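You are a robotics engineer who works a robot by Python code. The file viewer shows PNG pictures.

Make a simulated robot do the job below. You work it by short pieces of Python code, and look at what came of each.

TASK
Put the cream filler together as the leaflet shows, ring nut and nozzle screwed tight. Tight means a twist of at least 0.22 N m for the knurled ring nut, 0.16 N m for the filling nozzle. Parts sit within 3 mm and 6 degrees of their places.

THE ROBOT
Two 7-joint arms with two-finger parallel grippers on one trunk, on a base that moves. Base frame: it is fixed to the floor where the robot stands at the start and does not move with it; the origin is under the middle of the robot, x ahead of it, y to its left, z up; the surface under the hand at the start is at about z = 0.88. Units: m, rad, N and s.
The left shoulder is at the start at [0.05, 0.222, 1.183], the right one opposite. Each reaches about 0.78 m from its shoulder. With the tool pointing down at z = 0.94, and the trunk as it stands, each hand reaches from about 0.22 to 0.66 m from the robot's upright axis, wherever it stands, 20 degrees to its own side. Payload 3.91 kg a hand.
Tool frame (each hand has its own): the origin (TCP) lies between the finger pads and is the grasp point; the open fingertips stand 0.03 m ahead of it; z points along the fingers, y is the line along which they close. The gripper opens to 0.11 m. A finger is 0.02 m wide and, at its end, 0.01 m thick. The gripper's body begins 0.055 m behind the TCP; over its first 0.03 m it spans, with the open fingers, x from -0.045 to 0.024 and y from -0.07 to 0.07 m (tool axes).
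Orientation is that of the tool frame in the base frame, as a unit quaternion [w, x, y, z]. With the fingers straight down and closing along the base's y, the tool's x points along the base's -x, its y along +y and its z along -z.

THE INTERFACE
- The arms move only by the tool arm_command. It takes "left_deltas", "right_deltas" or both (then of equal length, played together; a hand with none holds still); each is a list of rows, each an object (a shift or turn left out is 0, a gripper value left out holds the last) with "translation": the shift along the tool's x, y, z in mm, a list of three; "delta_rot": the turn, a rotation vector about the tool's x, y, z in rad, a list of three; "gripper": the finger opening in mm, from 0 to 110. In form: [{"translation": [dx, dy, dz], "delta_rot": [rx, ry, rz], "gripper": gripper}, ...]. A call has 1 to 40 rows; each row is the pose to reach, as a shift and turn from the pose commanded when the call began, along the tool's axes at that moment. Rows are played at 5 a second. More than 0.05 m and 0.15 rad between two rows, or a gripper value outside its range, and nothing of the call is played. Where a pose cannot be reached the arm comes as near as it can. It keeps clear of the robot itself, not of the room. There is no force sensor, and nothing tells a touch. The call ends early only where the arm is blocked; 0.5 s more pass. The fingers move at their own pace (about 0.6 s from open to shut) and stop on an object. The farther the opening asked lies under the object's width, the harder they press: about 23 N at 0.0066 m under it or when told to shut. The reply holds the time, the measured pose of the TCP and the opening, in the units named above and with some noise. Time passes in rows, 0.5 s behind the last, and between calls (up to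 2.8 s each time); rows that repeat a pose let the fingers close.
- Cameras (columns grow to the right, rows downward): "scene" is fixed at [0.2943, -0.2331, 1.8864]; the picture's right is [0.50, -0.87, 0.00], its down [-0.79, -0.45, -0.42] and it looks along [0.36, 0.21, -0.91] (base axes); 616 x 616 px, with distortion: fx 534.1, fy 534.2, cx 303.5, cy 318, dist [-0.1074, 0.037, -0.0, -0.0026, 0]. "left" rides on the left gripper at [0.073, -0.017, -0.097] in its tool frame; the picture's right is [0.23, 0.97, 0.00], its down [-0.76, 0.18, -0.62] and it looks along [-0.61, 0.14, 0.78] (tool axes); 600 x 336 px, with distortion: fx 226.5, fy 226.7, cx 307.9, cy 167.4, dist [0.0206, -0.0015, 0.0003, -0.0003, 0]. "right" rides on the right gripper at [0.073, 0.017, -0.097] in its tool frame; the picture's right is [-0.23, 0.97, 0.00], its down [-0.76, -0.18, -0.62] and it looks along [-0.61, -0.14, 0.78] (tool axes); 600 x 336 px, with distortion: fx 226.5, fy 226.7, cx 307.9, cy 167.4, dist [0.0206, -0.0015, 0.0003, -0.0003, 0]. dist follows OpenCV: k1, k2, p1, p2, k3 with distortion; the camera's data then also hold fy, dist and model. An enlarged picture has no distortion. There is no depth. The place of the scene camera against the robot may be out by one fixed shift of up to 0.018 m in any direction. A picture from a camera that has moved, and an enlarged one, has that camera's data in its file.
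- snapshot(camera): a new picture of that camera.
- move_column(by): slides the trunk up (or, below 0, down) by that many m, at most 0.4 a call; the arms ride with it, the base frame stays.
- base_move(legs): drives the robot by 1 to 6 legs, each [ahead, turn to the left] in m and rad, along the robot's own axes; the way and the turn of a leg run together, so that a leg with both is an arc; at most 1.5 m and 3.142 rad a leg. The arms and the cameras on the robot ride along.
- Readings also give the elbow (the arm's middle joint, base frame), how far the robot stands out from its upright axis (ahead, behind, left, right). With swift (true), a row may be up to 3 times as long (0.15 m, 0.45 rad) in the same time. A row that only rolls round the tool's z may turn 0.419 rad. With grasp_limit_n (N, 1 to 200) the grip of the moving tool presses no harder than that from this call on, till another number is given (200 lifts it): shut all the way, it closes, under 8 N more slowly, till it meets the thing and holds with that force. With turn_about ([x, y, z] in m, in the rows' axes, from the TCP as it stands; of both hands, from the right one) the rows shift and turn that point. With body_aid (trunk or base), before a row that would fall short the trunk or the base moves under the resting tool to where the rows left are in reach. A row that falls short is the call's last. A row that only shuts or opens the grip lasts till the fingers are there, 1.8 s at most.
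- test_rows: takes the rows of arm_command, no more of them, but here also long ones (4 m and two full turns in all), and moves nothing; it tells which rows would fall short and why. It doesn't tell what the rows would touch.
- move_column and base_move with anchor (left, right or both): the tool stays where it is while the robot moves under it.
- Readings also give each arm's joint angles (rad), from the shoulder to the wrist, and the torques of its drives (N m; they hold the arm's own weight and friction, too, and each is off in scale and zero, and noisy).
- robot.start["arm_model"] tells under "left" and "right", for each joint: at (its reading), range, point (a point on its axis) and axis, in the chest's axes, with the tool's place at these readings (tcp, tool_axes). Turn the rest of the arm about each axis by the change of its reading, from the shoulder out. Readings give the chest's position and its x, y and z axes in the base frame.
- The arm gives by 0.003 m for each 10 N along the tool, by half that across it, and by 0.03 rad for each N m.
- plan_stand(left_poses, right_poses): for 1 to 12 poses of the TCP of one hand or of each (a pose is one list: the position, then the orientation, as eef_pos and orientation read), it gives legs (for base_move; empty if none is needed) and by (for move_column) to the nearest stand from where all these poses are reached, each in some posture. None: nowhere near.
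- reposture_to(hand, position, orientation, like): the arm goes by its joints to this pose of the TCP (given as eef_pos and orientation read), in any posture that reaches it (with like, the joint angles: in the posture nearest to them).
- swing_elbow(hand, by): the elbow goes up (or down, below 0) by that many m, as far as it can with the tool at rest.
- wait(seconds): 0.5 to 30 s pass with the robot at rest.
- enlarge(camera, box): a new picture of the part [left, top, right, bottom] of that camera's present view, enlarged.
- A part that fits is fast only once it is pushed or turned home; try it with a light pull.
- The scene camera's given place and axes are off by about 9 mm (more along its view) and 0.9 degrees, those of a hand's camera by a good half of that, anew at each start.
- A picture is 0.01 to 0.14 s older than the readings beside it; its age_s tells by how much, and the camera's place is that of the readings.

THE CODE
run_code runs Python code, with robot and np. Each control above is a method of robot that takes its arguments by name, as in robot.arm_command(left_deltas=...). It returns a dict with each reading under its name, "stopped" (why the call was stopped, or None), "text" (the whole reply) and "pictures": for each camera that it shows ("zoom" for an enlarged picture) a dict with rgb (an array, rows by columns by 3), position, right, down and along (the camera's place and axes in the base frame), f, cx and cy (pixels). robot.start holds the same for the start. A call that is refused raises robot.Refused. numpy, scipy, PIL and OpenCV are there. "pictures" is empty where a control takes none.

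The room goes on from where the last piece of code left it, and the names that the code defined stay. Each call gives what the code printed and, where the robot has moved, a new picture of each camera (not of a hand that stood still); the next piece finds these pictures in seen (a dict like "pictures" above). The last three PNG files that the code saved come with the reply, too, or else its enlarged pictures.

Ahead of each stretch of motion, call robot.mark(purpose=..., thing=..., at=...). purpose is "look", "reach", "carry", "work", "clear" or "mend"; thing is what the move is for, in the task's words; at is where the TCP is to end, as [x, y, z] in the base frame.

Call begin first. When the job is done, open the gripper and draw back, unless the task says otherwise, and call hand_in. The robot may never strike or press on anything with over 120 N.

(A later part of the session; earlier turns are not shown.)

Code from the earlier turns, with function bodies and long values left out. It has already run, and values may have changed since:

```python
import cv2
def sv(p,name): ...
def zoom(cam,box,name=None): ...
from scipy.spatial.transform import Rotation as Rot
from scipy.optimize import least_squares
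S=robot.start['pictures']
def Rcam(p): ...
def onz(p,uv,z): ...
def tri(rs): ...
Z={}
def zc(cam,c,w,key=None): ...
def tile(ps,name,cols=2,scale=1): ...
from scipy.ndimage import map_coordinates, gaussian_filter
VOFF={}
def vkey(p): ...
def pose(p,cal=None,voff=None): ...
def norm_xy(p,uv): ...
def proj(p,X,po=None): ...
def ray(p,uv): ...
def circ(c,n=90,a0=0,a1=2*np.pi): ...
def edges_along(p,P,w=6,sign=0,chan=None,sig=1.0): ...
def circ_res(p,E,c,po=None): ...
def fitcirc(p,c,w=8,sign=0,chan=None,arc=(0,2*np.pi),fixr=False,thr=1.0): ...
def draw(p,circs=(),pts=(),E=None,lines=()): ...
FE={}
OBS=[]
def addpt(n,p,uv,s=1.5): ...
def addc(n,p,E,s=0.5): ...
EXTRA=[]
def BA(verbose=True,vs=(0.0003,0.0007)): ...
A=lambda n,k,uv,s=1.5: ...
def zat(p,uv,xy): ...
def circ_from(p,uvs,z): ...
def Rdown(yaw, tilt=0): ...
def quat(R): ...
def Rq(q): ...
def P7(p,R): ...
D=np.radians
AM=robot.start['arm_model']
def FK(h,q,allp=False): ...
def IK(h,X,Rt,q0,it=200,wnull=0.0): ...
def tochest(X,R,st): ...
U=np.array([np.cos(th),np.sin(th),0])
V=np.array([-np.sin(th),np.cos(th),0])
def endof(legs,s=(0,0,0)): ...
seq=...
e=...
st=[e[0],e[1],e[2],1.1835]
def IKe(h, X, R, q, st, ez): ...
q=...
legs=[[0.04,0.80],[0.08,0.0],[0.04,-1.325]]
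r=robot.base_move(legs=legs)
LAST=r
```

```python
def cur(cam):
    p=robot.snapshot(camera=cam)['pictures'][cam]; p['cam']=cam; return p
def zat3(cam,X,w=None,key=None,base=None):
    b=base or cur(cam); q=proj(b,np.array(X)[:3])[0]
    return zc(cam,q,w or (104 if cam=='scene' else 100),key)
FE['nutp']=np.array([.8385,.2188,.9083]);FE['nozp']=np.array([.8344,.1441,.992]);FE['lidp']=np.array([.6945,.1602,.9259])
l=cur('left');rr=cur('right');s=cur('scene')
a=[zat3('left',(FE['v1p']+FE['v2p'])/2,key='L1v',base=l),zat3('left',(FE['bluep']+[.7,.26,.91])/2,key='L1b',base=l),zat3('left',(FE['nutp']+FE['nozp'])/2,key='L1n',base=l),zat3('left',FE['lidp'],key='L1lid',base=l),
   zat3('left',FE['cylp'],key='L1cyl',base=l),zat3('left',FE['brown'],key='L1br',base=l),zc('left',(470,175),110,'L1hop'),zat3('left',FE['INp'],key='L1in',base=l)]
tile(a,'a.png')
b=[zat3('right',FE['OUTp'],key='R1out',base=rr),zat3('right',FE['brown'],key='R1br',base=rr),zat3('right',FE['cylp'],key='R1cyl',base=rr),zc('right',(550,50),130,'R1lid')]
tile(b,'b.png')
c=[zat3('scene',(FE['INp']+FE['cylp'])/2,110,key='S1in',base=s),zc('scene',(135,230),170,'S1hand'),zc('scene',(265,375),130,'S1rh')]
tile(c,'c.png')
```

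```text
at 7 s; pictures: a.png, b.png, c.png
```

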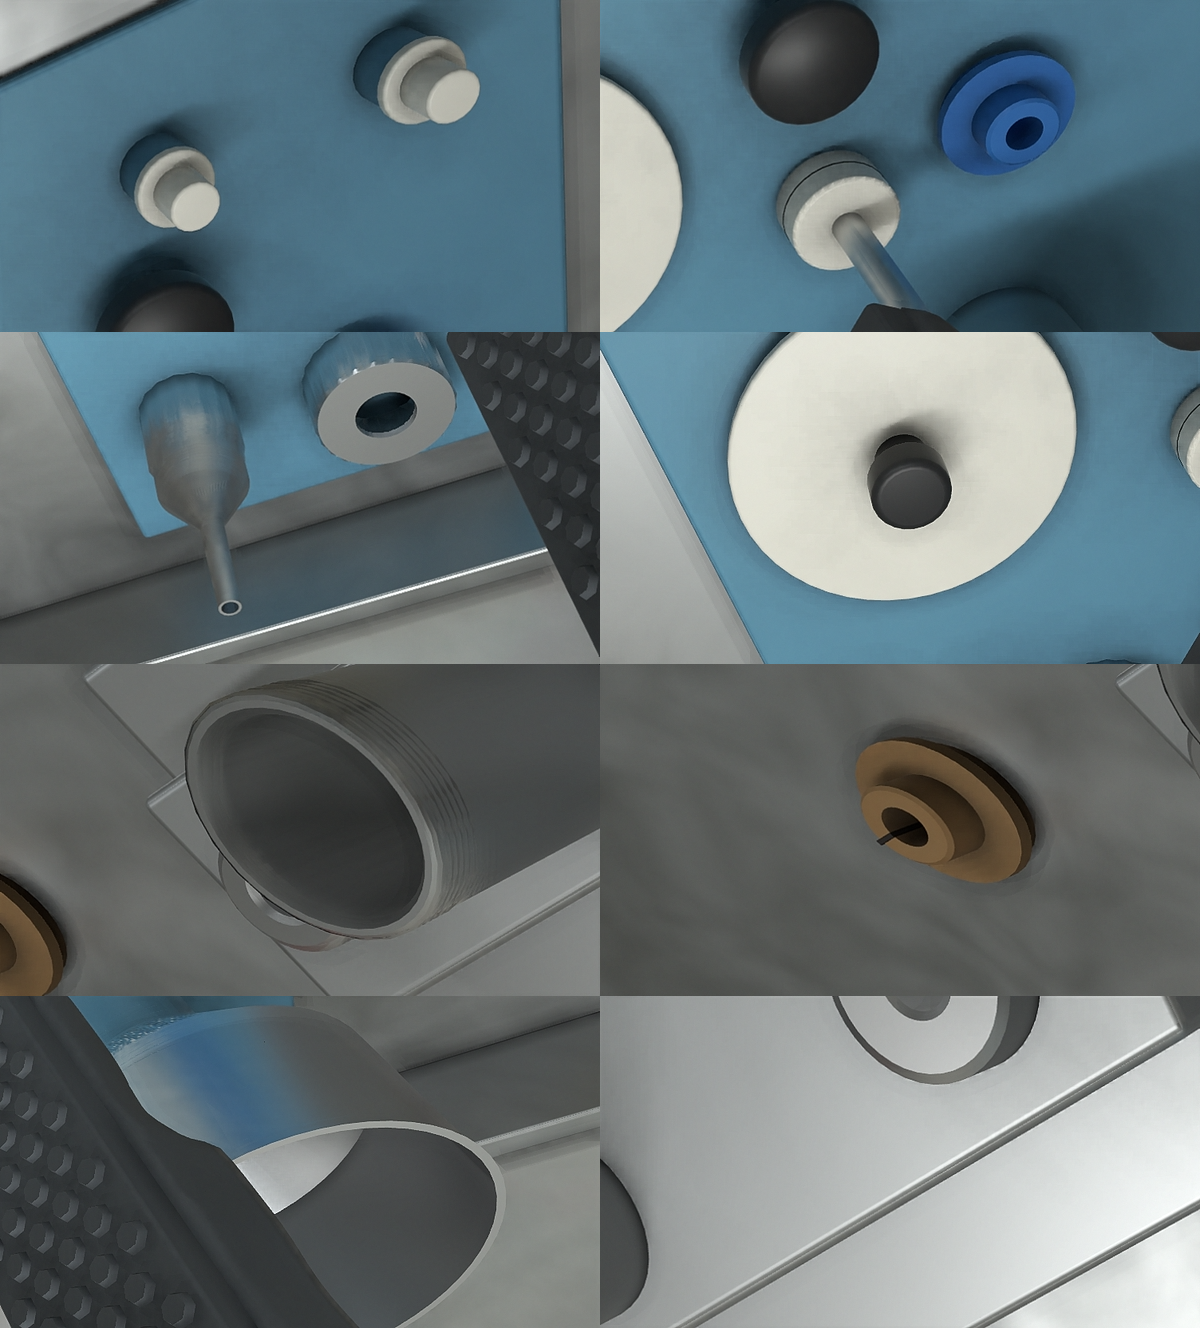

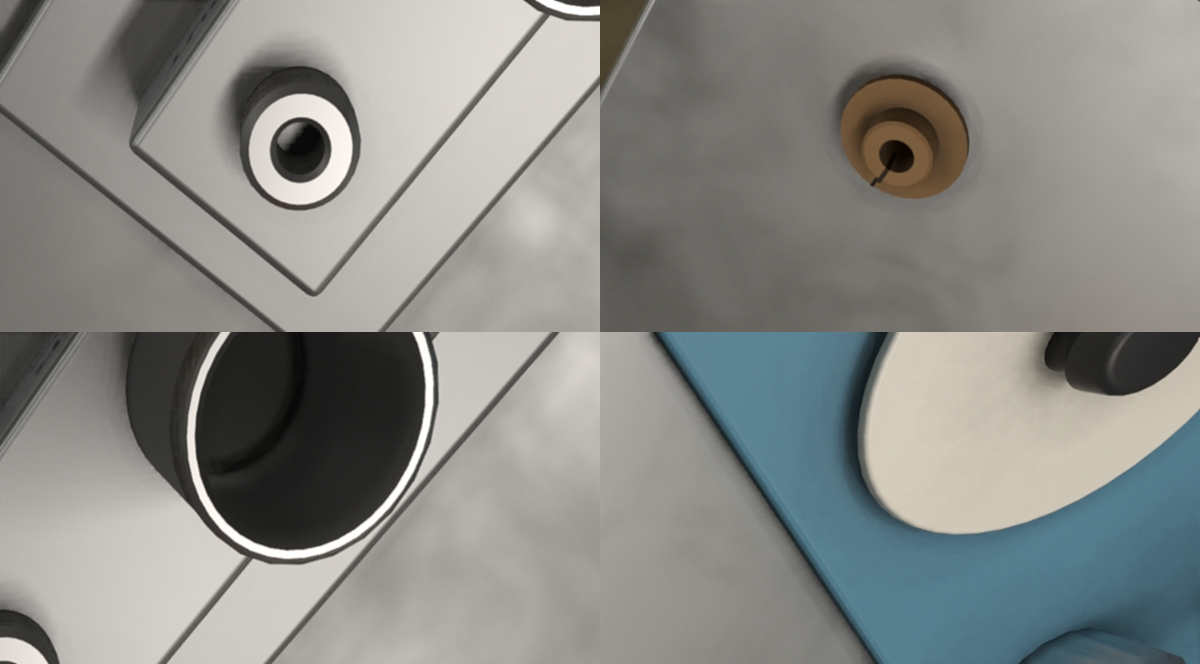

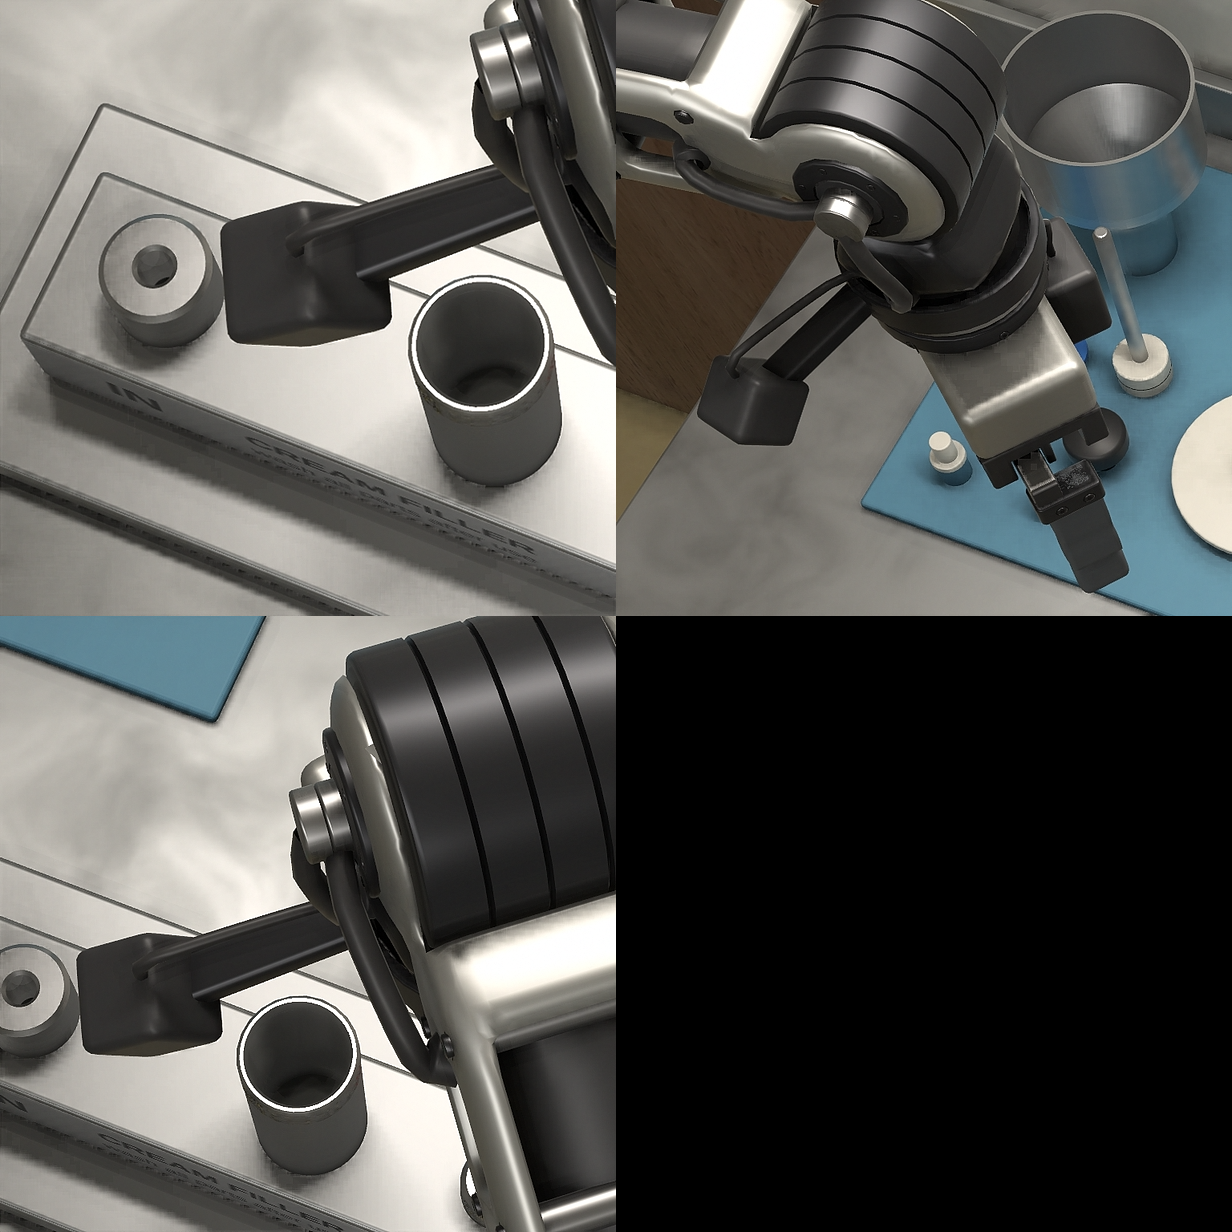

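```python
def coarse(p,c,sign,R=25,chan=None,arc=(0,2*np.pi)):
    g=p['rgb'].astype(float); g=g.mean(2) if chan is None else g@np.array(chan,float); g=gaussian_filter(g,1.5)
    gy,gx=np.gradient(g); P=proj(p,circ(c,80,*arc)); T=np.gradient(P,axis=0); N=np.stack([T[:,1],-T[:,0]],1); N/=np.linalg.norm(N,axis=1)[:,None]
    if np.mean(np.sum(N*(P-proj(p,c[:3])[0]),1))<0: N=-N
    best=(-1e9,0,0); dx,dy=np.meshgrid(np.arange(-R,R+1),np.arange(-R,R+1)); dx=dx.ravel();dy=dy.ravel()
    X=P[None,:,0]+dx[:,None];Y=P[None,:,1]+dy[:,None]
    d=map_coordinates(gx,[Y,X],order=1)*N[:,0]+map_coordinates(gy,[Y,X],order=1)*N[:,1]
    d=np.abs(d) if sign==0 else d*sign
    sc=np.clip(d,-2,8).sum(1); k=np.argmax(sc)
    c2=np.array(c,float); c2[:2]=onz(p,proj(p,c[:3])[0]+[dx[k],dy[k]],c[2])[:2]; return c2
VIS=[]
def AC(n,k,sign,R=25,w=4,chan=None,arc=(0,2*np.pi),add=True,c0=None,s=0.5):
    p=Z[k] if isinstance(k,str) else k
    c=coarse(p,FE[n] if c0 is None else c0,sign,R,chan,arc); c,E=fitcirc(p,c,w,sign,chan,arc,thr=0.8)
    print(n,k if isinstance(k,str) else '',c,len(E), 'd',((c-FE[n])*1000).round(2) if n in FE else '')
    if add: addc(n,p,E,s)
    im=draw(p,E=E); P=proj(p,circ(c)); lo=np.maximum(P.min(0)-25,0).astype(int); hi=(P.max(0)+25).astype(int)
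    cr=im[lo[1]:hi[1],lo[0]:hi[0]]; sc=240/max(cr.shape[:2]); VIS.append(cv2.resize(cr,None,fx=sc,fy=sc))
    return c
def showvis(name='a.png',cols=5):
    tile(VIS,name,cols); VIS.clear()
OBS[:]=[o for o in OBS if o[1] not in('INp','OUTp','cylp','bluep','v1p','v2p')]
FE['INo']=np.r_[FE['INp'],.0162];FE['OUTo']=np.r_[FE['OUTp'],.0122];FE['OUTi']=np.r_[FE['OUTp'],.0072];FE['cylo']=np.array([.4626,-.0709,1.0343,.0202]);FE['cyli']=np.array([.4626,-.0709,1.0343,.0189])
FE['blueh']=np.r_[FE['bluep'],.0052];FE['v1']=np.r_[FE['v1p'],.0063];FE['v2']=np.r_[FE['v2p'],.0063]
FE['nuth']=np.r_[FE['nutp'],.0113];FE['nuto']=np.r_[FE['nutp'],.0267];FE['nozt']=np.r_[FE['nozp'],.0041];FE['hopi']=np.array([.799,.328,1.036,.0548])
for k in('L0in','R0in','S1in','L1in'): AC('INo',k,-1,R=25 if k!='L1in' else 20)
for k in('R0cyl','R1out','L0cyl'): AC('OUTo',k,-1,R=15)
for k in('R0cyl','R1cyl','S1in','L0cyl','L1cyl'): AC('cyli',k,1,R=15,w=3)
for k in('L0v','S0v','L1b'): AC('blueh',k,1,R=15,w=3,chan=(0,.3,.7))
for k in('L0v','R0v','S0v','L1v'): AC('v1',k,-1,R=15,w=3);AC('v2',k,-1,R=15,w=3)
for k in('S0nut','L1n'): AC('nuth',k,1,R=15,w=3); AC('nozt',k,-1,R=15,w=2.5)
for k in('S0hop','L1hop'): AC('hopi',k,1,R=25,w=5)
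showvis(cols=6)
```

```text
INo L0in [0.4456 0.0439 0.9734 0.0162] 120 d [ 0.51 -0.29  0.   -0.02]
INo R0in [0.4451 0.0441 0.9734 0.0162] 120 d [ 0.04 -0.15  0.    0.04]
INo S1in [0.4455 0.0443 0.9734 0.0161] 120 d [ 0.43  0.05  0.   -0.06]
INo L1in [0.4439 0.0479 0.9734 0.0163] 51 d [-1.18  3.71  0.    0.07]
OUTo R0cyl [ 0.4749 -0.1464  0.9618  0.0122] 120 d [ 0.24 -0.14  0.   -0.01]
OUTo R1out [ 0.4731 -0.1441  0.9618  0.0122] 120 d [-1.55  2.2   0.   -0.  ]
OUTo L0cyl [ 0.4726 -0.1453  0.9618  0.0118] 48 d [-2.11  0.95  0.   -0.38]
cyli R0cyl [ 0.4627 -0.0709  1.0343  0.0189] 120 d [ 0.09 -0.05  0.   -0.04]
cyli R1cyl [ 0.4617 -0.069   1.0343  0.0188] 85 d [-0.87  1.88  0.   -0.06]
cyli S1in [ 0.4634 -0.071   1.0343  0.0189] 120 d [ 0.75 -0.13  0.   -0.02]
cyli L0cyl [ 0.4637 -0.0713  1.0343  0.019 ] 113 d [ 1.08 -0.4   0.    0.08]
cyli L1cyl [ 0.4621 -0.0677  1.0343  0.0191] 111 d [-0.49  3.24  0.    0.15]
blueh L0v [0.6976 0.3203 0.9144 0.0054] 120 d [ 0.22 -0.08  0.    0.24]
blueh S0v [0.6971 0.3202 0.9144 0.0055] 120 d [-0.28 -0.21  0.    0.28]
blueh L1b [0.6965 0.3257 0.9144 0.0055] 120 d [-0.83  5.31  0.    0.33]
v1 L0v [0.6017 0.327  0.9281 0.0063] 120 d [ 0.11 -0.06  0.    0.04]
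v2 L0v [0.6119 0.2619 0.9281 0.0064] 114 d [0.25 0.01 0.   0.12]
v1 R0v [0.6015 0.3267 0.9281 0.0064] 120 d [-0.07 -0.29  0.    0.12]
v2 R0v [0.6115 0.2617 0.9281 0.0064] 116 d [-0.14 -0.22  0.    0.13]
v1 S0v [0.6015 0.3271 0.9281 0.0063] 120 d [-0.07  0.1   0.    0.04]
v2 S0v [0.6114 0.2619 0.9281 0.0064] 120 d [-0.25  0.05  0.    0.06]
v1 L1v [0.6003 0.3325 0.9281 0.0064] 120 d [-1.32  5.44  0.    0.09]
v2 L1v [0.6104 0.2671 0.9281 0.0064] 120 d [-1.24  5.19  0.    0.08]
nuth S0nut [0.8378 0.2188 0.9083 0.0109] 84 d [-0.71 -0.01  0.   -0.42]
nozt S0nut [0.8348 0.1438 0.992  0.0041] 120 d [ 0.43 -0.33  0.    0.  ]
nuth L1n [0.8406 0.2233 0.9083 0.0107] 87 d [ 2.06  4.52  0.   -0.56]
nozt L1n [0.8389 0.1478 0.992  0.0042] 120 d [4.51 3.69 0.   0.11]
hopi S0hop [0.7996 0.329  1.036  0.0547] 120 d [ 0.64  1.01  0.   -0.11]
hopi L1hop [0.804  0.3364 1.036  0.0559] 54 d [5.04 8.41 0.   1.13]
at 7 s; pictures: a.png
```

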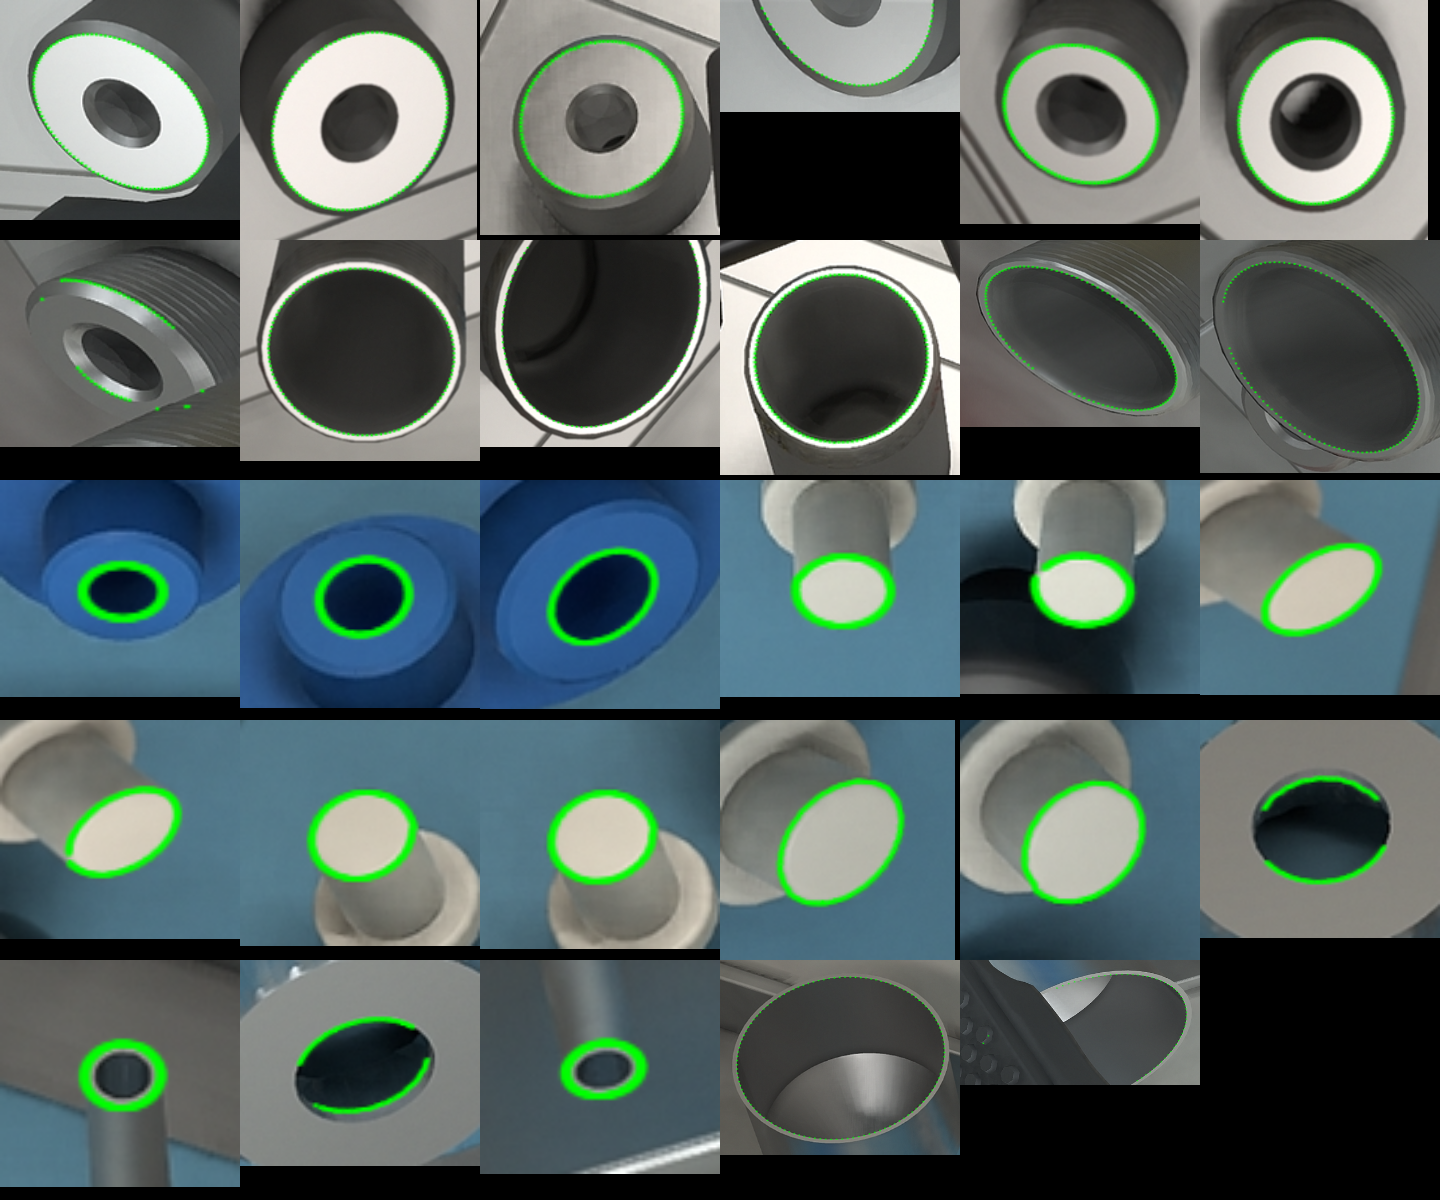

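```python
OBS[:]=[o for o in OBS if not((o[1]=='OUTo' and o[2] is Z['L0cyl']) or o[1]=='nuth' or (o[1]=='hopi' and o[2] is Z['L1hop']))]
p=Z['L1hop']; E=edges_along(p,proj(p,circ([0.804,0.3364,1.036,0.0559],200)),4,1); E=E[(E[:,0]>300)]; E=E[np.abs(circ_res(p,E,np.array([0.804,0.3364,1.036,0.0559])))<1.5]; addc('hopi',p,E)
A('brown','L1br',(305,164));A('brown','R1br',(297,156))
A('blFR','R1out',(315,294),2.5);A('blNR','R1out',(132,146),2.5);A('blFR','L1cyl',(150,139),2.5);A('plFR','L1cyl',(87,17),2.5)
A('blFL','S1in',(103,174),2.5);A('blFL','R0in',(453,217),2.5);A('blFL','L1in',(580,35),3);A('plFL','S1in',(103,105),2.5);A('plFL','R0in',(512,245),2.5);A('blNL','S1in',(22,337),2.5)
A('matFR','L1n',(146,203),2.5);A('matFR','S0nut',(570,274),2.5)
AC('nuto','S0nut',0,R=8,w=3);AC('nuto','L1n',0,R=20,w=3,arc=(-1.8,1.8))
showvis()
BA()
for k,v in VOFF.items(): print(k[:4],(v*1000).round(2))
```

```text
nuto S0nut [0.8386 0.2195 0.9083 0.0262] 119 d [ 0.14  0.69  0.   -0.51]
nuto L1n [0.8422 0.2236 0.9083 0.0265] 116 d [ 3.67  4.79  0.   -0.17]
cost 749.2050563127557
scene [-1.7826  7.1369  4.7674 -0.7735 11.947  -6.2517] +- [1.6 2.7 4.1 2.2 2.2 3.4]
left [ 1.329   1.143   8.1528 -8.0821  6.2952 -1.9409] +- [2.7 1.9 2.6 1.6 2.9 3.1]
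right [ 4.507   0.5812  2.3712 -0.2958 -5.6224  0.5874] +- [1.5 1.7 2.3 2.1 3.  3.1]
INo [0.45   0.0472 0.971  0.0162] +- [2.  1.9 3.7 0.1]
OUTo [ 0.4791 -0.1425  0.9618  0.0121] +- [2.  1.2 3.9 0.1]
blFL [0.4735 0.0899 0.94  ] +- [2.2 2.3 4.2]
blFR [ 0.4845 -0.1477  1.0023] +- [3.3 3.9 4.1]
blNL [0.4143 0.081  0.9392] +- [1.9 2.1 4.1]
blNR [ 0.4546 -0.1756  0.9387] +- [1.8 1.3 4.1]
blueh [0.7009 0.3221 0.9136 0.0055] +- [4.  4.  4.1 0.1]
brown [ 0.4667 -0.2956  0.9044] +- [1.9 1.5 4.3]
cyli [ 0.4678 -0.0676  1.0314  0.0189] +- [1.9 1.4 3.5 0.1]
hopi [0.8002 0.329  1.0397 0.0543] +- [4.5 4.1 3.5 0.4]
matFR [0.9078 0.1166 0.8865] +- [5.5 3.5 5.1]
matNL [0.5608 0.3673 0.8856] +- [3.4 4.3 4.6]
matNR [0.6073 0.0701 0.885 ] +- [3.1 2.4 4.5]
nozt [0.837  0.1458 0.9948 0.0041] +- [4.5 3.2 3.7 0.1]
nuto [0.84   0.2197 0.9133 0.026 ] +- [4.7 3.6 4.1 0.2]
plFL [0.5033 0.1202 0.8948] +- [3.2 3.2 7.1]
plFR [ 0.4778 -0.1329  1.0289] +- [2.2 3.3 4.3]
plNL [0.3775 0.1009 0.8917] +- [1.8 2.2 4.4]
plNR [ 0.4251 -0.2065  0.892 ] +- [1.8 2.  4.7]
tabNR [ 0.4199 -0.5389  0.879 ] +- [2.1 3.1 4.9]
v1 [0.6054 0.3288 0.9271 0.0063] +- [3.4 3.9 4.  0.1]
v2 [0.6154 0.2641 0.9271 0.0064] +- [3.3 3.5 4.  0.1]
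  big p plFR ('right', np.float64(0.3287), np.float64(-0.0189), np.float64(1.3048)) 5.7
  big p plFR ('scene', np.float64(0.2943), np.float64(-0.2331), np.float64(1.8864)) 101.4
  big p blFR ('right', np.float64(0.3287), np.float64(-0.0189), np.float64(1.3048)) 11.2
  big p blFR ('scene', np.float64(0.2943), np.float64(-0.2331), np.float64(1.8864)) 38.2
  big p blFR ('right', np.float64(0.4056), np.float64(-0.098), np.float64(1.3041)) 23.4
  big p blFR ('left', np.float64(0.4577), np.float64(0.1468), np.float64(1.3114)) 69.9
  big p plFR ('left', np.float64(0.4577), np.float64(0.1468), np.float64(1.3114)) 115.4
('left', np.float64(0.2553), np.float64(0.2188), np.float64(1.3104)) [ 0.35  0.   -0.33 -0.11  0.69  0.03]
('right', np.float64(0.3287), np.float64(-0.0189), np.float64(1.3048)) [-0.18  0.06  0.06 -0.05 -1.01 -0.14]
('left', np.float64(0.4577), np.float64(0.1468), np.float64(1.3114)) [-0.34  0.01  0.41  0.02 -0.59 -0.05]
('right', np.float64(0.4056), np.float64(-0.098), np.float64(1.3041)) [ 0.22 -0.05 -0.04  0.05  0.88  0.16]
at 7 s; pictures: a.png
```

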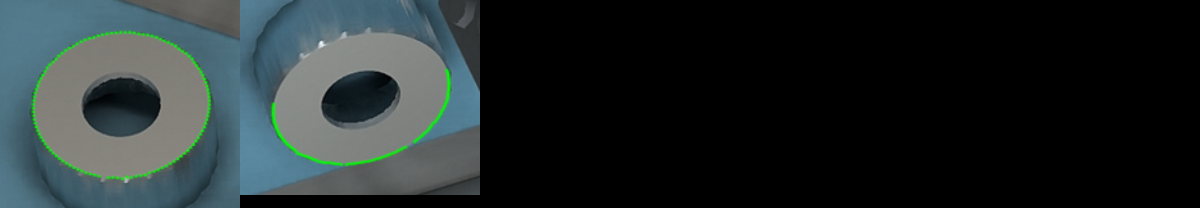

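```python
OBS[:]=[o for o in OBS if not(o[2] is Z['L1cyl'] and o[0]=='p')]
A('blNR','L1cyl',(150,139),2.5);A('plNR','L1cyl',(87,17),2.5)
FE.pop('blFR');FE.pop('plFR')
def lev(names,s): return lambda fe,cal: np.array([fe[n][2]-fe[names[0]][2] for n in names[1:]])/s
EXTRA[:]=[lev(['matNL','matNR','matFR'],.0007),lev(['plNL','plNR','plFR','plFL'],.0007),lev(['blNL','blNR','blFR','blFL'],.0007),lev(['v1','v2'],.0002)]
BA()
for k,v in VOFF.items(): print(k[:4],(v*1000).round(2))
```

```text
cost 26.79695834971421
scene [-3.0058  7.4685  6.211  -1.3121 11.1267 -8.2263] +- [1.5 2.6 4.1 2.1 2.1 3.4]
left [-1.7655  1.7404  3.7618 -7.9709  7.3808 -3.7174] +- [2.7 1.9 2.2 1.6 2.7 3. ]
right [ 2.9736  1.9527 -1.2509  0.2274 -3.992  -1.1066] +- [1.5 1.7 2.  2.  2.8 3.1]
INo [0.4471 0.0458 0.9781 0.016 ] +- [1.9 1.9 3.4 0.1]
OUTo [ 0.4764 -0.142   0.9688  0.012 ] +- [1.9 1.2 3.5 0.1]
blFL [0.4704 0.0881 0.9467] +- [2.1 2.2 3.7]
blFR [ 0.5103 -0.1655  0.9465] +- [2.2 1.4 3.7]
blNL [0.4118 0.0791 0.9466] +- [1.8 2.1 3.6]
blNR [ 0.452  -0.1745  0.9465] +- [1.8 1.3 3.6]
blueh [0.695  0.3184 0.9212 0.0054] +- [3.8 3.9 3.7 0.1]
brown [ 0.4643 -0.2936  0.9123] +- [1.9 1.5 3.9]
cyli [ 0.4649 -0.0679  1.038   0.0187] +- [1.8 1.4 3.1 0.1]
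hopi [0.7933 0.3255 1.046  0.0538] +- [4.4 4.1 3.2 0.4]
matFR [0.9009 0.1155 0.8934] +- [5.1 3.4 4. ]
matNL [0.5562 0.363  0.8934] +- [3.3 4.2 4. ]
matNR [0.6026 0.0687 0.8933] +- [3.  2.4 4. ]
nozt [0.8301 0.1441 1.0016 0.0041] +- [4.4 3.2 3.3 0.1]
nuto [0.8329 0.2174 0.9209 0.0258] +- [4.5 3.6 3.7 0.2]
plFL [0.5004 0.1189 0.9005] +- [2.5 2.6 4. ]
plFR [ 0.548  -0.1851  0.9005] +- [2.5 1.6 4. ]
plNL [0.3751 0.0987 0.9004] +- [1.7 2.2 3.9]
plNR [ 0.4228 -0.2051  0.9005] +- [1.6 1.4 4. ]
tabNR [ 0.4187 -0.5352  0.8862] +- [2.1 3.  4.5]
v1 [0.6004 0.3249 0.9346 0.0063] +- [3.3 3.8 3.6 0.1]
v2 [0.6104 0.2608 0.9346 0.0063] +- [3.2 3.4 3.6 0.1]
('left', np.float64(0.2553), np.float64(0.2188), np.float64(1.3104)) [ 0.35  0.07 -0.26 -0.19  0.74 -0.07]
('right', np.float64(0.3287), np.float64(-0.0189), np.float64(1.3048)) [-0.14  0.15  0.13 -0.12 -1.03  0.02]
('left', np.float64(0.4577), np.float64(0.1468), np.float64(1.3114)) [-0.37 -0.05  0.3   0.1  -0.62  0.02]
('right', np.float64(0.4056), np.float64(-0.098), np.float64(1.3041)) [ 0.17 -0.13 -0.14  0.12  0.93 -0.03]
at 7 s; pictures: none, as the robot has not moved
```

```python
def chest(r):
    return np.array(r['chest position']),np.array(r['chest axes']).T
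print(chest(LAST)[1])
# chest axes rows: check with FK
for M in (np.array(LAST['chest axes']),np.array(LAST['chest axes']).T):
    x,R=FK('right',LAST['right_joint angles']); print(np.array(LAST['chest position'])+M@x, LAST['right_eef_pos'])
CAMT={}
for h,k in (('left','L0in'),('right','R0in')):
    Rt=Rq(robot.start[h+'_orientation']); CAMT[h]=(np.array([0.073,-0.017 if h=='left' else 0.017,-0.097]),Rt.T@Rcam(Z[k]))
def campic(h,X,Rt):
    p=dict(S[h]);p['cam']=h; p.pop('_R',None); R=Rt@CAMT[h][1]; p['position']=X+Rt@CAMT[h][0]; p['right'],p['down'],p['along']=R.T; return p
mask=np.zeros((336,600),np.uint8)
cv2.fillPoly(mask,[np.array([(0,0),(600,0),(600,170),(540,175),(470,115),(425,90),(400,95),(400,135),(440,195),(205,232),(235,160),(215,133),(195,145),(120,235),(0,260)])],1)
dist=cv2.distanceTransform(np.pad(mask,1),cv2.DIST_L2,5)[1:-1,1:-1]
C0=np.array(LAST['chest position']); CM=Rot.from_euler('z',-0.5125).as_matrix()
q0=np.array(LAST['right_joint angles']); rg=np.array(AM['right']['range'])
T=np.array([[.447,.046,.97],[.447,.046,1.02],[.465,-.068,1.03],[.465,-.068,1.10],[.476,-.142,.945],[.476,-.142,1.0]])
def cost(q,show=False):
    x,R,pts,_=FK('right',q,True); X=C0+CM@x; Rt=CM@R; W=C0+pts@CM.T
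    o=X+Rt@CAMT['right'][0]; Rc=Rt@CAMT['right'][1]; Y=(T-o)@Rc
    if Y[:,2].min()<0.05: return 100-Y[:,2].min()
    uv=Y[:,:2]/Y[:,2:]*226.5+[307.9,167.4]; uvc=np.clip(uv,0,[599,335])
    d=map_coordinates(dist,[uvc[:,1],uvc[:,0]],order=1)
    c=np.sum(np.maximum(0,18-d)**2)*.01+np.abs(uv-uvc).sum()*.05+np.sum(((uv[:,0]-308)/300)**2)*.3
    body=np.array([X+Rt@v for v in ([0,.07,.03],[0,-.07,.03],[-.045,.07,-.08],[-.045,-.07,-.08],[.1,.02,-.11])]+[W[5]])
    dO=np.linalg.norm(body[:,:2]-[.476,-.142],axis=1).min()
    c+=(max(0,.19-dO)*100)**2*.2+(max(0,.97-body[:,2].min())*100)**2*.2+(max(0,1.06-min(W[3,2],W[5,2]))*100)**2*.2
    v=T[2]-o; el=np.degrees(np.arctan2(-v[2],np.hypot(*v[:2]))); az=np.degrees(np.arctan2(v[1],v[0]))
    c+=max(0,el-8)**2*.01+(abs(az-70)/15)**2+(np.linalg.norm(v)-.28)**2*60
    c+=np.sum(((q-q0)*[1,1,1,1,.7,.7,.5])**2)*.5+np.sum(np.maximum(0,.2-np.minimum(q-rg[:,0],rg[:,1]-q))**2)*300
    if show: print('c',round(c,2),'q',q.round(2),'X',X.round(3),'z',Rt[:,2].round(2),'x',Rt[:,0].round(2),'cam',o.round(3),'el az',round(el),round(az),'dO',round(dO,3),'elbow',W[3].round(2),'wr',W[5].round(2),uv.round().tolist()); return X,Rt
    return c
from scipy.optimize import minimize
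rng=np.random.default_rng(0); res=[]
for i in range(14):
    qs=min((np.clip(q0+rng.normal(0,[.5,.5,.7,.5,1,.7,1.5]),rg[:,0]+.2,rg[:,1]-.2) for _ in range(150)),key=cost)
    s=minimize(cost,qs,method='Powell',options=dict(maxfev=1200,xtol=1e-2)); res.append((s.fun,s.x))
res.sort(key=lambda t:t[0])
for f,q in res[:6]: cost(q,True)
```

```text
[[ 0.8715  0.4904  0.    ]
 [-0.4904  0.8715 -0.0002]
 [-0.0001  0.0001  1.    ]]
[0.4968 0.2469 1.2065] [0.4614, -0.1483, 1.2078]
[ 0.4615 -0.1471  1.2065] [0.4614, -0.1483, 1.2078]
c 1.95 q [ 0.92  0.76 -0.74  1.04 -0.57  1.81 -2.73] X [ 0.422 -0.353  1.055] z [ 0.2   0.98 -0.01] x [-0.91  0.2   0.37] cam [ 0.342 -0.435  1.099] el az 10 71 dO 0.187 elbow [ 0.13 -0.4   1.06] wr [ 0.38 -0.54  1.06] [[256.0, 35.0], [277.0, 18.0], [290.0, 48.0], [330.0, 17.0], [252.0, 110.0], [281.0, 89.0]]
c 2.02 q [ 0.87  0.83 -0.75  1.16 -0.5   1.7  -2.71] X [ 0.418 -0.346  1.06 ] z [0.26 0.97 0.01] x [-0.89  0.23  0.39] cam [ 0.334 -0.424  1.103] el az 11 70 dO 0.184 elbow [ 0.11 -0.4   1.06] wr [ 0.37 -0.53  1.06] [[244.0, 36.0], [264.0, 17.0], [280.0, 49.0], [319.0, 16.0], [245.0, 115.0], [273.0, 93.0]]
c 2.09 q [ 1.03  1.03 -1.16  1.29 -0.3   1.62 -2.69] X [ 0.384 -0.342  1.049] z [ 0.24  0.97 -0.05] x [-0.8   0.23  0.55] cam [ 0.312 -0.421  1.109] el az 12 67 dO 0.183 elbow [ 0.07 -0.42  1.1 ] wr [ 0.34 -0.53  1.06] [[275.0, 49.0], [292.0, 28.0], [312.0, 58.0], [346.0, 19.0], [286.0, 126.0], [310.0, 102.0]]
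c 2.39 q [ 1.58  1.05 -1.99  1.28 -0.05  1.67 -2.8 ] X [ 0.36  -0.348  1.045] z [ 0.15  0.98 -0.13] x [-0.71  0.19  0.68] cam [ 0.306 -0.43   1.119] el az 13 66 dO 0.189 elbow [ 0.08 -0.43  1.18] wr [ 0.33 -0.53  1.07] [[313.0, 55.0], [328.0, 32.0], [349.0, 59.0], [382.0, 17.0], [327.0, 128.0], [349.0, 103.0]]
c 2.54 q [ 1.51  1.11 -1.82  1.4  -0.11  1.51 -0.74] X [ 0.375 -0.332  1.053] z [ 0.23  0.96 -0.14] x [ 0.9  -0.15  0.42] cam [ 0.424 -0.44   1.082] el az 8 84 dO 0.189 elbow [ 0.07 -0.43  1.17] wr [ 0.33 -0.51  1.08] [[319.0, 51.0], [294.0, 46.0], [300.0, 28.0], [249.0, 17.0], [380.0, 27.0], [337.0, 17.0]]
c 2.7 q [ 0.67  1.01 -0.62  1.41 -0.58  1.66 -2.73] X [ 0.36 -0.34  1.04] z [ 0.26  0.96 -0.14] x [-0.89  0.29  0.36] cam [ 0.277 -0.411  1.095] el az 9 61 dO 0.186 elbow [ 0.05 -0.41  1.06] wr [ 0.31 -0.52  1.07] [[296.0, 34.0], [318.0, 17.0], [335.0, 55.0], [378.0, 27.0], [296.0, 117.0], [326.0, 100.0]]
at 7 s; pictures: none, as the robot has not moved
```

```python
T=np.array([[.447,.046,.97],[.447,.046,1.15],[.465,-.068,1.03],[.465,-.068,1.14],[.476,-.142,.945],[.476,-.142,1.0]])
s=minimize(cost,res[2][1],method='Powell',options=dict(maxfev=2500,xtol=1e-2)); qR=s.x; XR,RR=cost(qR,True)
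C0,CM=chest(LAST); st=[C0[0],C0[1],np.arctan2(CM[1,0],CM[0,0]),C0[2]]
def elb(q,h='left'): return C0+CM@FK(h,q,True)[2][3]
for nm,X in (('v2',[.6104,.2608,1.0]),('v1',[.6,.325,.96]),('OUT',[.476,-.142,1.01]),('IN',[.447,.046,1.015])):
  for ez in (1.08,1.13,1.18,1.23,1.28,1.33):
    out=[]
    for qs in ([1.3,1.0,-1.3,2.0,-1.5,1.5,-1.8],[2.5,1.2,-2.3,2.0,-1.3,1.2,-1.8],[-.2,2.2,.3,2,-1.2,1.1,-2]):
        q,er=IKe('left',X,Rdown(D(10)),np.array(qs),st,ez)
        if er<1e-3 and abs(elb(q)[2]-ez)<.01 and not any(np.abs(q-o).max()<.1 for o in out): out.append(q)
    print(nm,ez,[o.round(2).tolist() for o in out])
```

```text
c 2.1 q [ 1.15  0.92 -1.29  1.13 -0.16  1.78 -2.8 ] X [ 0.396 -0.344  1.072] z [0.13 0.99 0.07] x [-0.88  0.08  0.47] cam [ 0.328 -0.436  1.114] el az 12 70 dO 0.186 elbow [ 0.11 -0.42  1.11] wr [ 0.37 -0.53  1.06] [[262.0, 84.0], [329.0, 17.0], [293.0, 94.0], [346.0, 45.0], [263.0, 153.0], [288.0, 132.0]]
v2 1.08 []
v2 1.13 []
v2 1.18 [[1.46, 1.56, -1.43, 2.09, -1.56, 1.59, -1.93], [2.34, 1.56, -2.31, 2.09, -1.55, 1.59, -1.93]]
v2 1.23 [[-0.07, 1.74, -0.01, 2.09, -1.46, 1.42, -1.94]]
v2 1.28 []
v2 1.33 []
v1 1.08 [[2.63, 1.95, -2.51, 2.09, -1.82, 1.8, -2.17]]
v1 1.13 [[2.24, 1.82, -2.25, 2.09, -1.72, 1.63, -2.14]]
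v1 1.18 []
v1 1.23 []
v1 1.28 [[0.27, 1.94, -0.65, 2.09, -1.42, 1.09, -2.14]]
v1 1.33 [[0.02, 2.1, -0.54, 2.09, -1.27, 0.9, -2.19]]
OUT 1.08 []
OUT 1.13 [[1.37, 0.15, -1.28, 1.59, -1.77, 1.83, -1.06]]
OUT 1.18 [[1.56, 0.18, -1.5, 1.59, -1.58, 1.64, -1.04]]
OUT 1.23 [[1.74, 0.17, -1.71, 1.59, -1.41, 1.46, -1.06]]
OUT 1.28 [[1.92, 0.13, -1.93, 1.59, -1.22, 1.27, -1.11]]
OUT 1.33 [[2.11, 0.03, -2.17, 1.59, -0.96, 1.07, -1.22]]
IN 1.08 []
IN 1.13 [[1.32, 0.72, -1.22, 2.35, -1.58, 1.83, -0.86]]
IN 1.18 [[1.54, 0.76, -1.45, 2.35, -1.51, 1.66, -0.86]]
IN 1.23 [[1.79, 0.76, -1.7, 2.35, -1.44, 1.48, -0.88]]
IN 1.28 [[2.02, 0.71, -1.94, 2.35, -1.37, 1.29, -0.91]]
IN 1.33 [[2.24, 0.62, -2.16, 2.35, -1.27, 1.1, -0.96], [-0.89, 2.53, 0.96, 2.35, -1.26, 1.09, -0.97]]
at 7 s; pictures: none, as the robot has not moved
```

```python
def path_print(h,qa,qb):
    for t in np.linspace(0,1,9):
        x,R,pts,_=FK(h,qa+(qb-qa)*t,True); X=C0+CM@x; Rt=CM@R
        print(round(t,2),'tcp',X.round(3),'z',Rt[:,2].round(2),'cam',(X+Rt@CAMT[h][0]).round(2),'elb',(C0+CM@pts[3]).round(2))
path_print('right',np.array(LAST['right_joint angles']),qR)
XL=np.array([.6104,.2608,1.05]); RL=Rdown(D(9))
qL,er=IKe('left',XL,RL,np.array([1.46,1.56,-1.43,2.09,-1.56,1.59,-1.93]),st,1.185); print(qL,er)
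path_print('left',np.array(LAST['left_joint angles']),qL)
```

```text
0.0 tcp [ 0.462 -0.147  1.206] z [-0. -0. -1.] cam [ 0.41 -0.1   1.3 ] elb [ 0.27 -0.33  1.28]
0.12 tcp [ 0.455 -0.165  1.183] z [-0.14  0.2  -0.97] cam [ 0.41 -0.14  1.29] elb [ 0.26 -0.35  1.25]
0.25 tcp [ 0.447 -0.183  1.163] z [-0.24  0.39 -0.89] cam [ 0.41 -0.18  1.28] elb [ 0.25 -0.37  1.23]
0.38 tcp [ 0.44  -0.202  1.145] z [-0.3   0.58 -0.76] cam [ 0.41 -0.23  1.26] elb [ 0.23 -0.38  1.2 ]
0.5 tcp [ 0.433 -0.222  1.13 ] z [-0.3   0.74 -0.6 ] cam [ 0.41 -0.28  1.24] elb [ 0.21 -0.4   1.18]
0.62 tcp [ 0.426 -0.247  1.116] z [-0.26  0.87 -0.42] cam [ 0.4  -0.32  1.21] elb [ 0.19 -0.41  1.15]
0.75 tcp [ 0.418 -0.275  1.102] z [-0.16  0.96 -0.24] cam [ 0.38 -0.36  1.18] elb [ 0.16 -0.41  1.14]
0.88 tcp [ 0.409 -0.307  1.087] z [-0.03  1.   -0.07] cam [ 0.36 -0.4   1.15] elb [ 0.14 -0.42  1.12]
1.0 tcp [ 0.396 -0.344  1.072] z [0.13 0.99 0.07] cam [ 0.33 -0.44  1.11] elb [ 0.11 -0.42  1.11]
[ 1.5073  1.5442 -1.3028  2.0688 -1.4734  1.751  -1.9389] 1.727454821955909e-08
0.0 tcp [0.531 0.126 1.213] z [-0.  0. -1.] cam [0.46 0.15 1.31] elb [0.43 0.4  1.4 ]
0.12 tcp [0.56  0.187 1.216] z [ 0.06 -0.02 -1.  ] cam [0.48 0.19 1.31] elb [0.4  0.44 1.38]
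0.25 tcp [0.576 0.241 1.205] z [ 0.08 -0.04 -1.  ] cam [0.49 0.24 1.3 ] elb [0.38 0.47 1.35]
0.38 tcp [0.584 0.282 1.182] z [ 0.07 -0.08 -0.99] cam [0.51 0.27 1.27] elb [0.37 0.5  1.32]
0.5 tcp [0.589 0.305 1.15 ] z [ 0.05 -0.1  -0.99] cam [0.51 0.29 1.25] elb [0.37 0.52 1.28]
0.62 tcp [0.593 0.309 1.117] z [ 0.02 -0.12 -0.99] cam [0.52 0.29 1.22] elb [0.38 0.52 1.24]
0.75 tcp [0.598 0.3   1.087] z [-0.01 -0.11 -0.99] cam [0.53 0.28 1.19] elb [0.4  0.52 1.21]
0.88 tcp [0.604 0.282 1.064] z [-0.02 -0.07 -1.  ] cam [0.54 0.26 1.16] elb [0.43 0.51 1.19]
1.0 tcp [0.61  0.261 1.05 ] z [-0.  0. -1.] cam [0.54 0.23 1.15] elb [0.45 0.5  1.19]
at 7 s; pictures: none, as the robot has not moved
```

```python
def brief(r,h='left'):
    R=Rq(r[h+'_orientation']); yaw=np.degrees(np.arctan2(-R[1,0],-R[0,0]))
    print('t',r['time_s'],'stopped',r['stopped'],'pos',r[h+'_eef_pos'],'yaw %.1f'%yaw,'z',R[:,2].round(3),'gap',r[h+'_finger_gap'],'\n  q',r[h+'_joint angles'],'tq',r[h+'_joint torques'],'elb',r[h+'_elbow'],'chest z',r['chest position'][2])
robot.mark(purpose="clear",thing="right hand out of the way of the base",at=[float(v) for v in XR])
r=robot.reposture_to(hand='right',position=[float(v) for v in XR],orientation=[float(v) for v in quat(RR)],like=[float(v) for v in qR]); brief(r,'right')
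robot.mark(purpose="reach",thing="valve",at=[0.610,0.261,0.95])
r=robot.reposture_to(hand='left',position=[float(v) for v in XL],orientation=[float(v) for v in quat(RL)],like=[float(v) for v in qL]); brief(r); LAST=r; print(r['text'])
```

```text
t 8.8 stopped None pos [0.3961, -0.3453, 1.0713] yaw -5.1 z [0.127 0.989 0.073] gap 0.1098 
  q [1.105, 0.916, -1.204, 1.129, -0.197, 1.784, -2.768] tq [10.55, 3.06, 5.97, 2.0, 0.79, 0.06, -0.1] elb [0.1089, -0.4228, 1.0944] chest z 1.1812
t 12.5 stopped None pos [0.6114, 0.2601, 1.0494] yaw 8.9 z [-0.004 -0.002 -1.   ] gap 0.1103 
  q [1.065, 1.539, -0.857, 2.068, -1.48, 1.761, -1.941] tq [5.87, 5.04, 5.98, -0.13, -0.11, -0.05, 0.04] elb [0.4553, 0.4939, 1.1839] chest z 1.1834
time_s: 12.5
left_eef_pos: [0.6114, 0.2601, 1.0494]
left_orientation: [-0.002, -0.078, 0.997, -0.001]
left_finger_gap: 0.1103
left_joint angles: [1.065, 1.539, -0.857, 2.068, -1.48, 1.761, -1.941]
left_joint torques: [5.87, 5.04, 5.98, -0.13, -0.11, -0.05, 0.04]
left_elbow: [0.4553, 0.4939, 1.1839]
right_eef_pos: [0.3957, -0.3449, 1.0713]
right_orientation: [-0.132, 0.206, 0.649, 0.72]
right_finger_gap: 0.1098
right_joint angles: [1.101, 0.913, -1.206, 1.126, -0.202, 1.785, -2.773]
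right_joint torques: [10.95, 2.33, 5.36, 2.12, 0.81, 0.08, -0.05]
right_elbow: [0.1062, -0.4183, 1.1021]
trunk travel left (down, up): [-0.425, 0.057]
robot x, y, heading: [0.1281, 0.078, -0.514]
stands out: [0.561, 0.293, 0.58, 0.512]
chest position: [0.1291, 0.0809, 1.1834]
chest axes: [[0.8713, -0.4907, 0.0001], [0.4907, 0.8713, 0.0], [-0.0001, 0.0001, 1.0]]
at 12 s; pictures: scene, right, left
```

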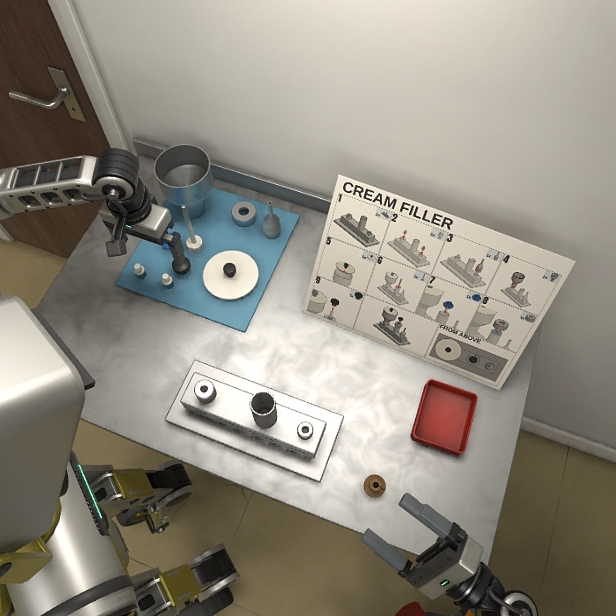

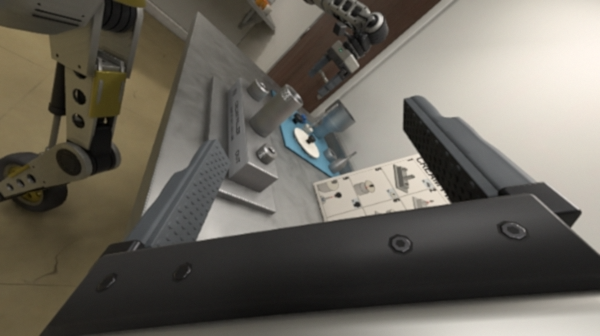

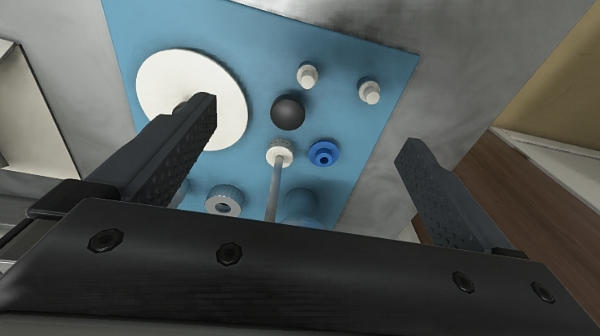

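```python
l=cur('left');rr=cur('right');s=cur('scene')
zat3('left',(FE['v1']+FE['v2'])/2,110,key='L2v',base=l);zat3('left',FE['blueh'][:3]+[0,-.02,0],key='L2b',base=l);zat3('left',FE['nuto'],key='L2n',base=l)
zat3('left',FE['matNL'],key='L2m',base=l)
zat3('scene',(FE['OUTo']+FE['cyli'])/2,key='S2out',base=s);zat3('scene',FE['INo'],key='S2in',base=s)
zat3('right',FE['OUTo'],key='R2out',base=rr);zat3('right',(FE['cyli']+FE['INo'])/2,key='R2cyl',base=rr)
for n in('v1','v2'): AC(n,'L2v',-1,R=30,w=3)
AC('blueh','L2b',1,R=30,w=3,chan=(0,.3,.7)); AC('nuto','L2n',0,R=25,w=3,arc=(-1.8,1.8))
AC('OUTo','S2out',-1,R=10);AC('cyli','S2out',1,R=10,w=3);AC('INo','S2in',-1,R=10)
showvis('a.png')
cs=[FE[n] for n in('INo','OUTo','cyli')]
tile([draw(Z[k],cs,[FE[n] for n in('blNR','blFR','blNL','plNR','plFR','plNL','matNL')]) for k in('R2out','R2cyl','L2m')]+[Z['L2v']],'b.png')
tile([Z['S2out'],zc('scene',(140,215),120,'S2hand')],'c.png')
```

```text
v1 L2v [0.5993 0.3231 0.9346 0.0063] 116 d [-1.11 -1.78  0.   -0.  ]
v2 L2v [0.6092 0.2593 0.9346 0.0063] 103 d [-1.2  -1.57  0.   -0.02]
blueh L2b [0.6935 0.3166 0.9212 0.0054] 120 d [-1.42 -1.8   0.    0.01]
nuto L2n [0.831  0.2156 0.9209 0.0257] 60 d [-1.86 -1.75  0.   -0.1 ]
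OUTo S2out [ 0.4765 -0.1422  0.9688  0.012 ] 120 d [ 0.13 -0.2   0.   -0.  ]
cyli S2out [ 0.465  -0.0679  1.038   0.0187] 120 d [ 0.04 -0.04  0.    0.02]
INo S2in [0.447  0.0457 0.9781 0.016 ] 120 d [-0.05 -0.1   0.   -0.  ]
at 12 s; pictures: a.png, b.png, c.png
```

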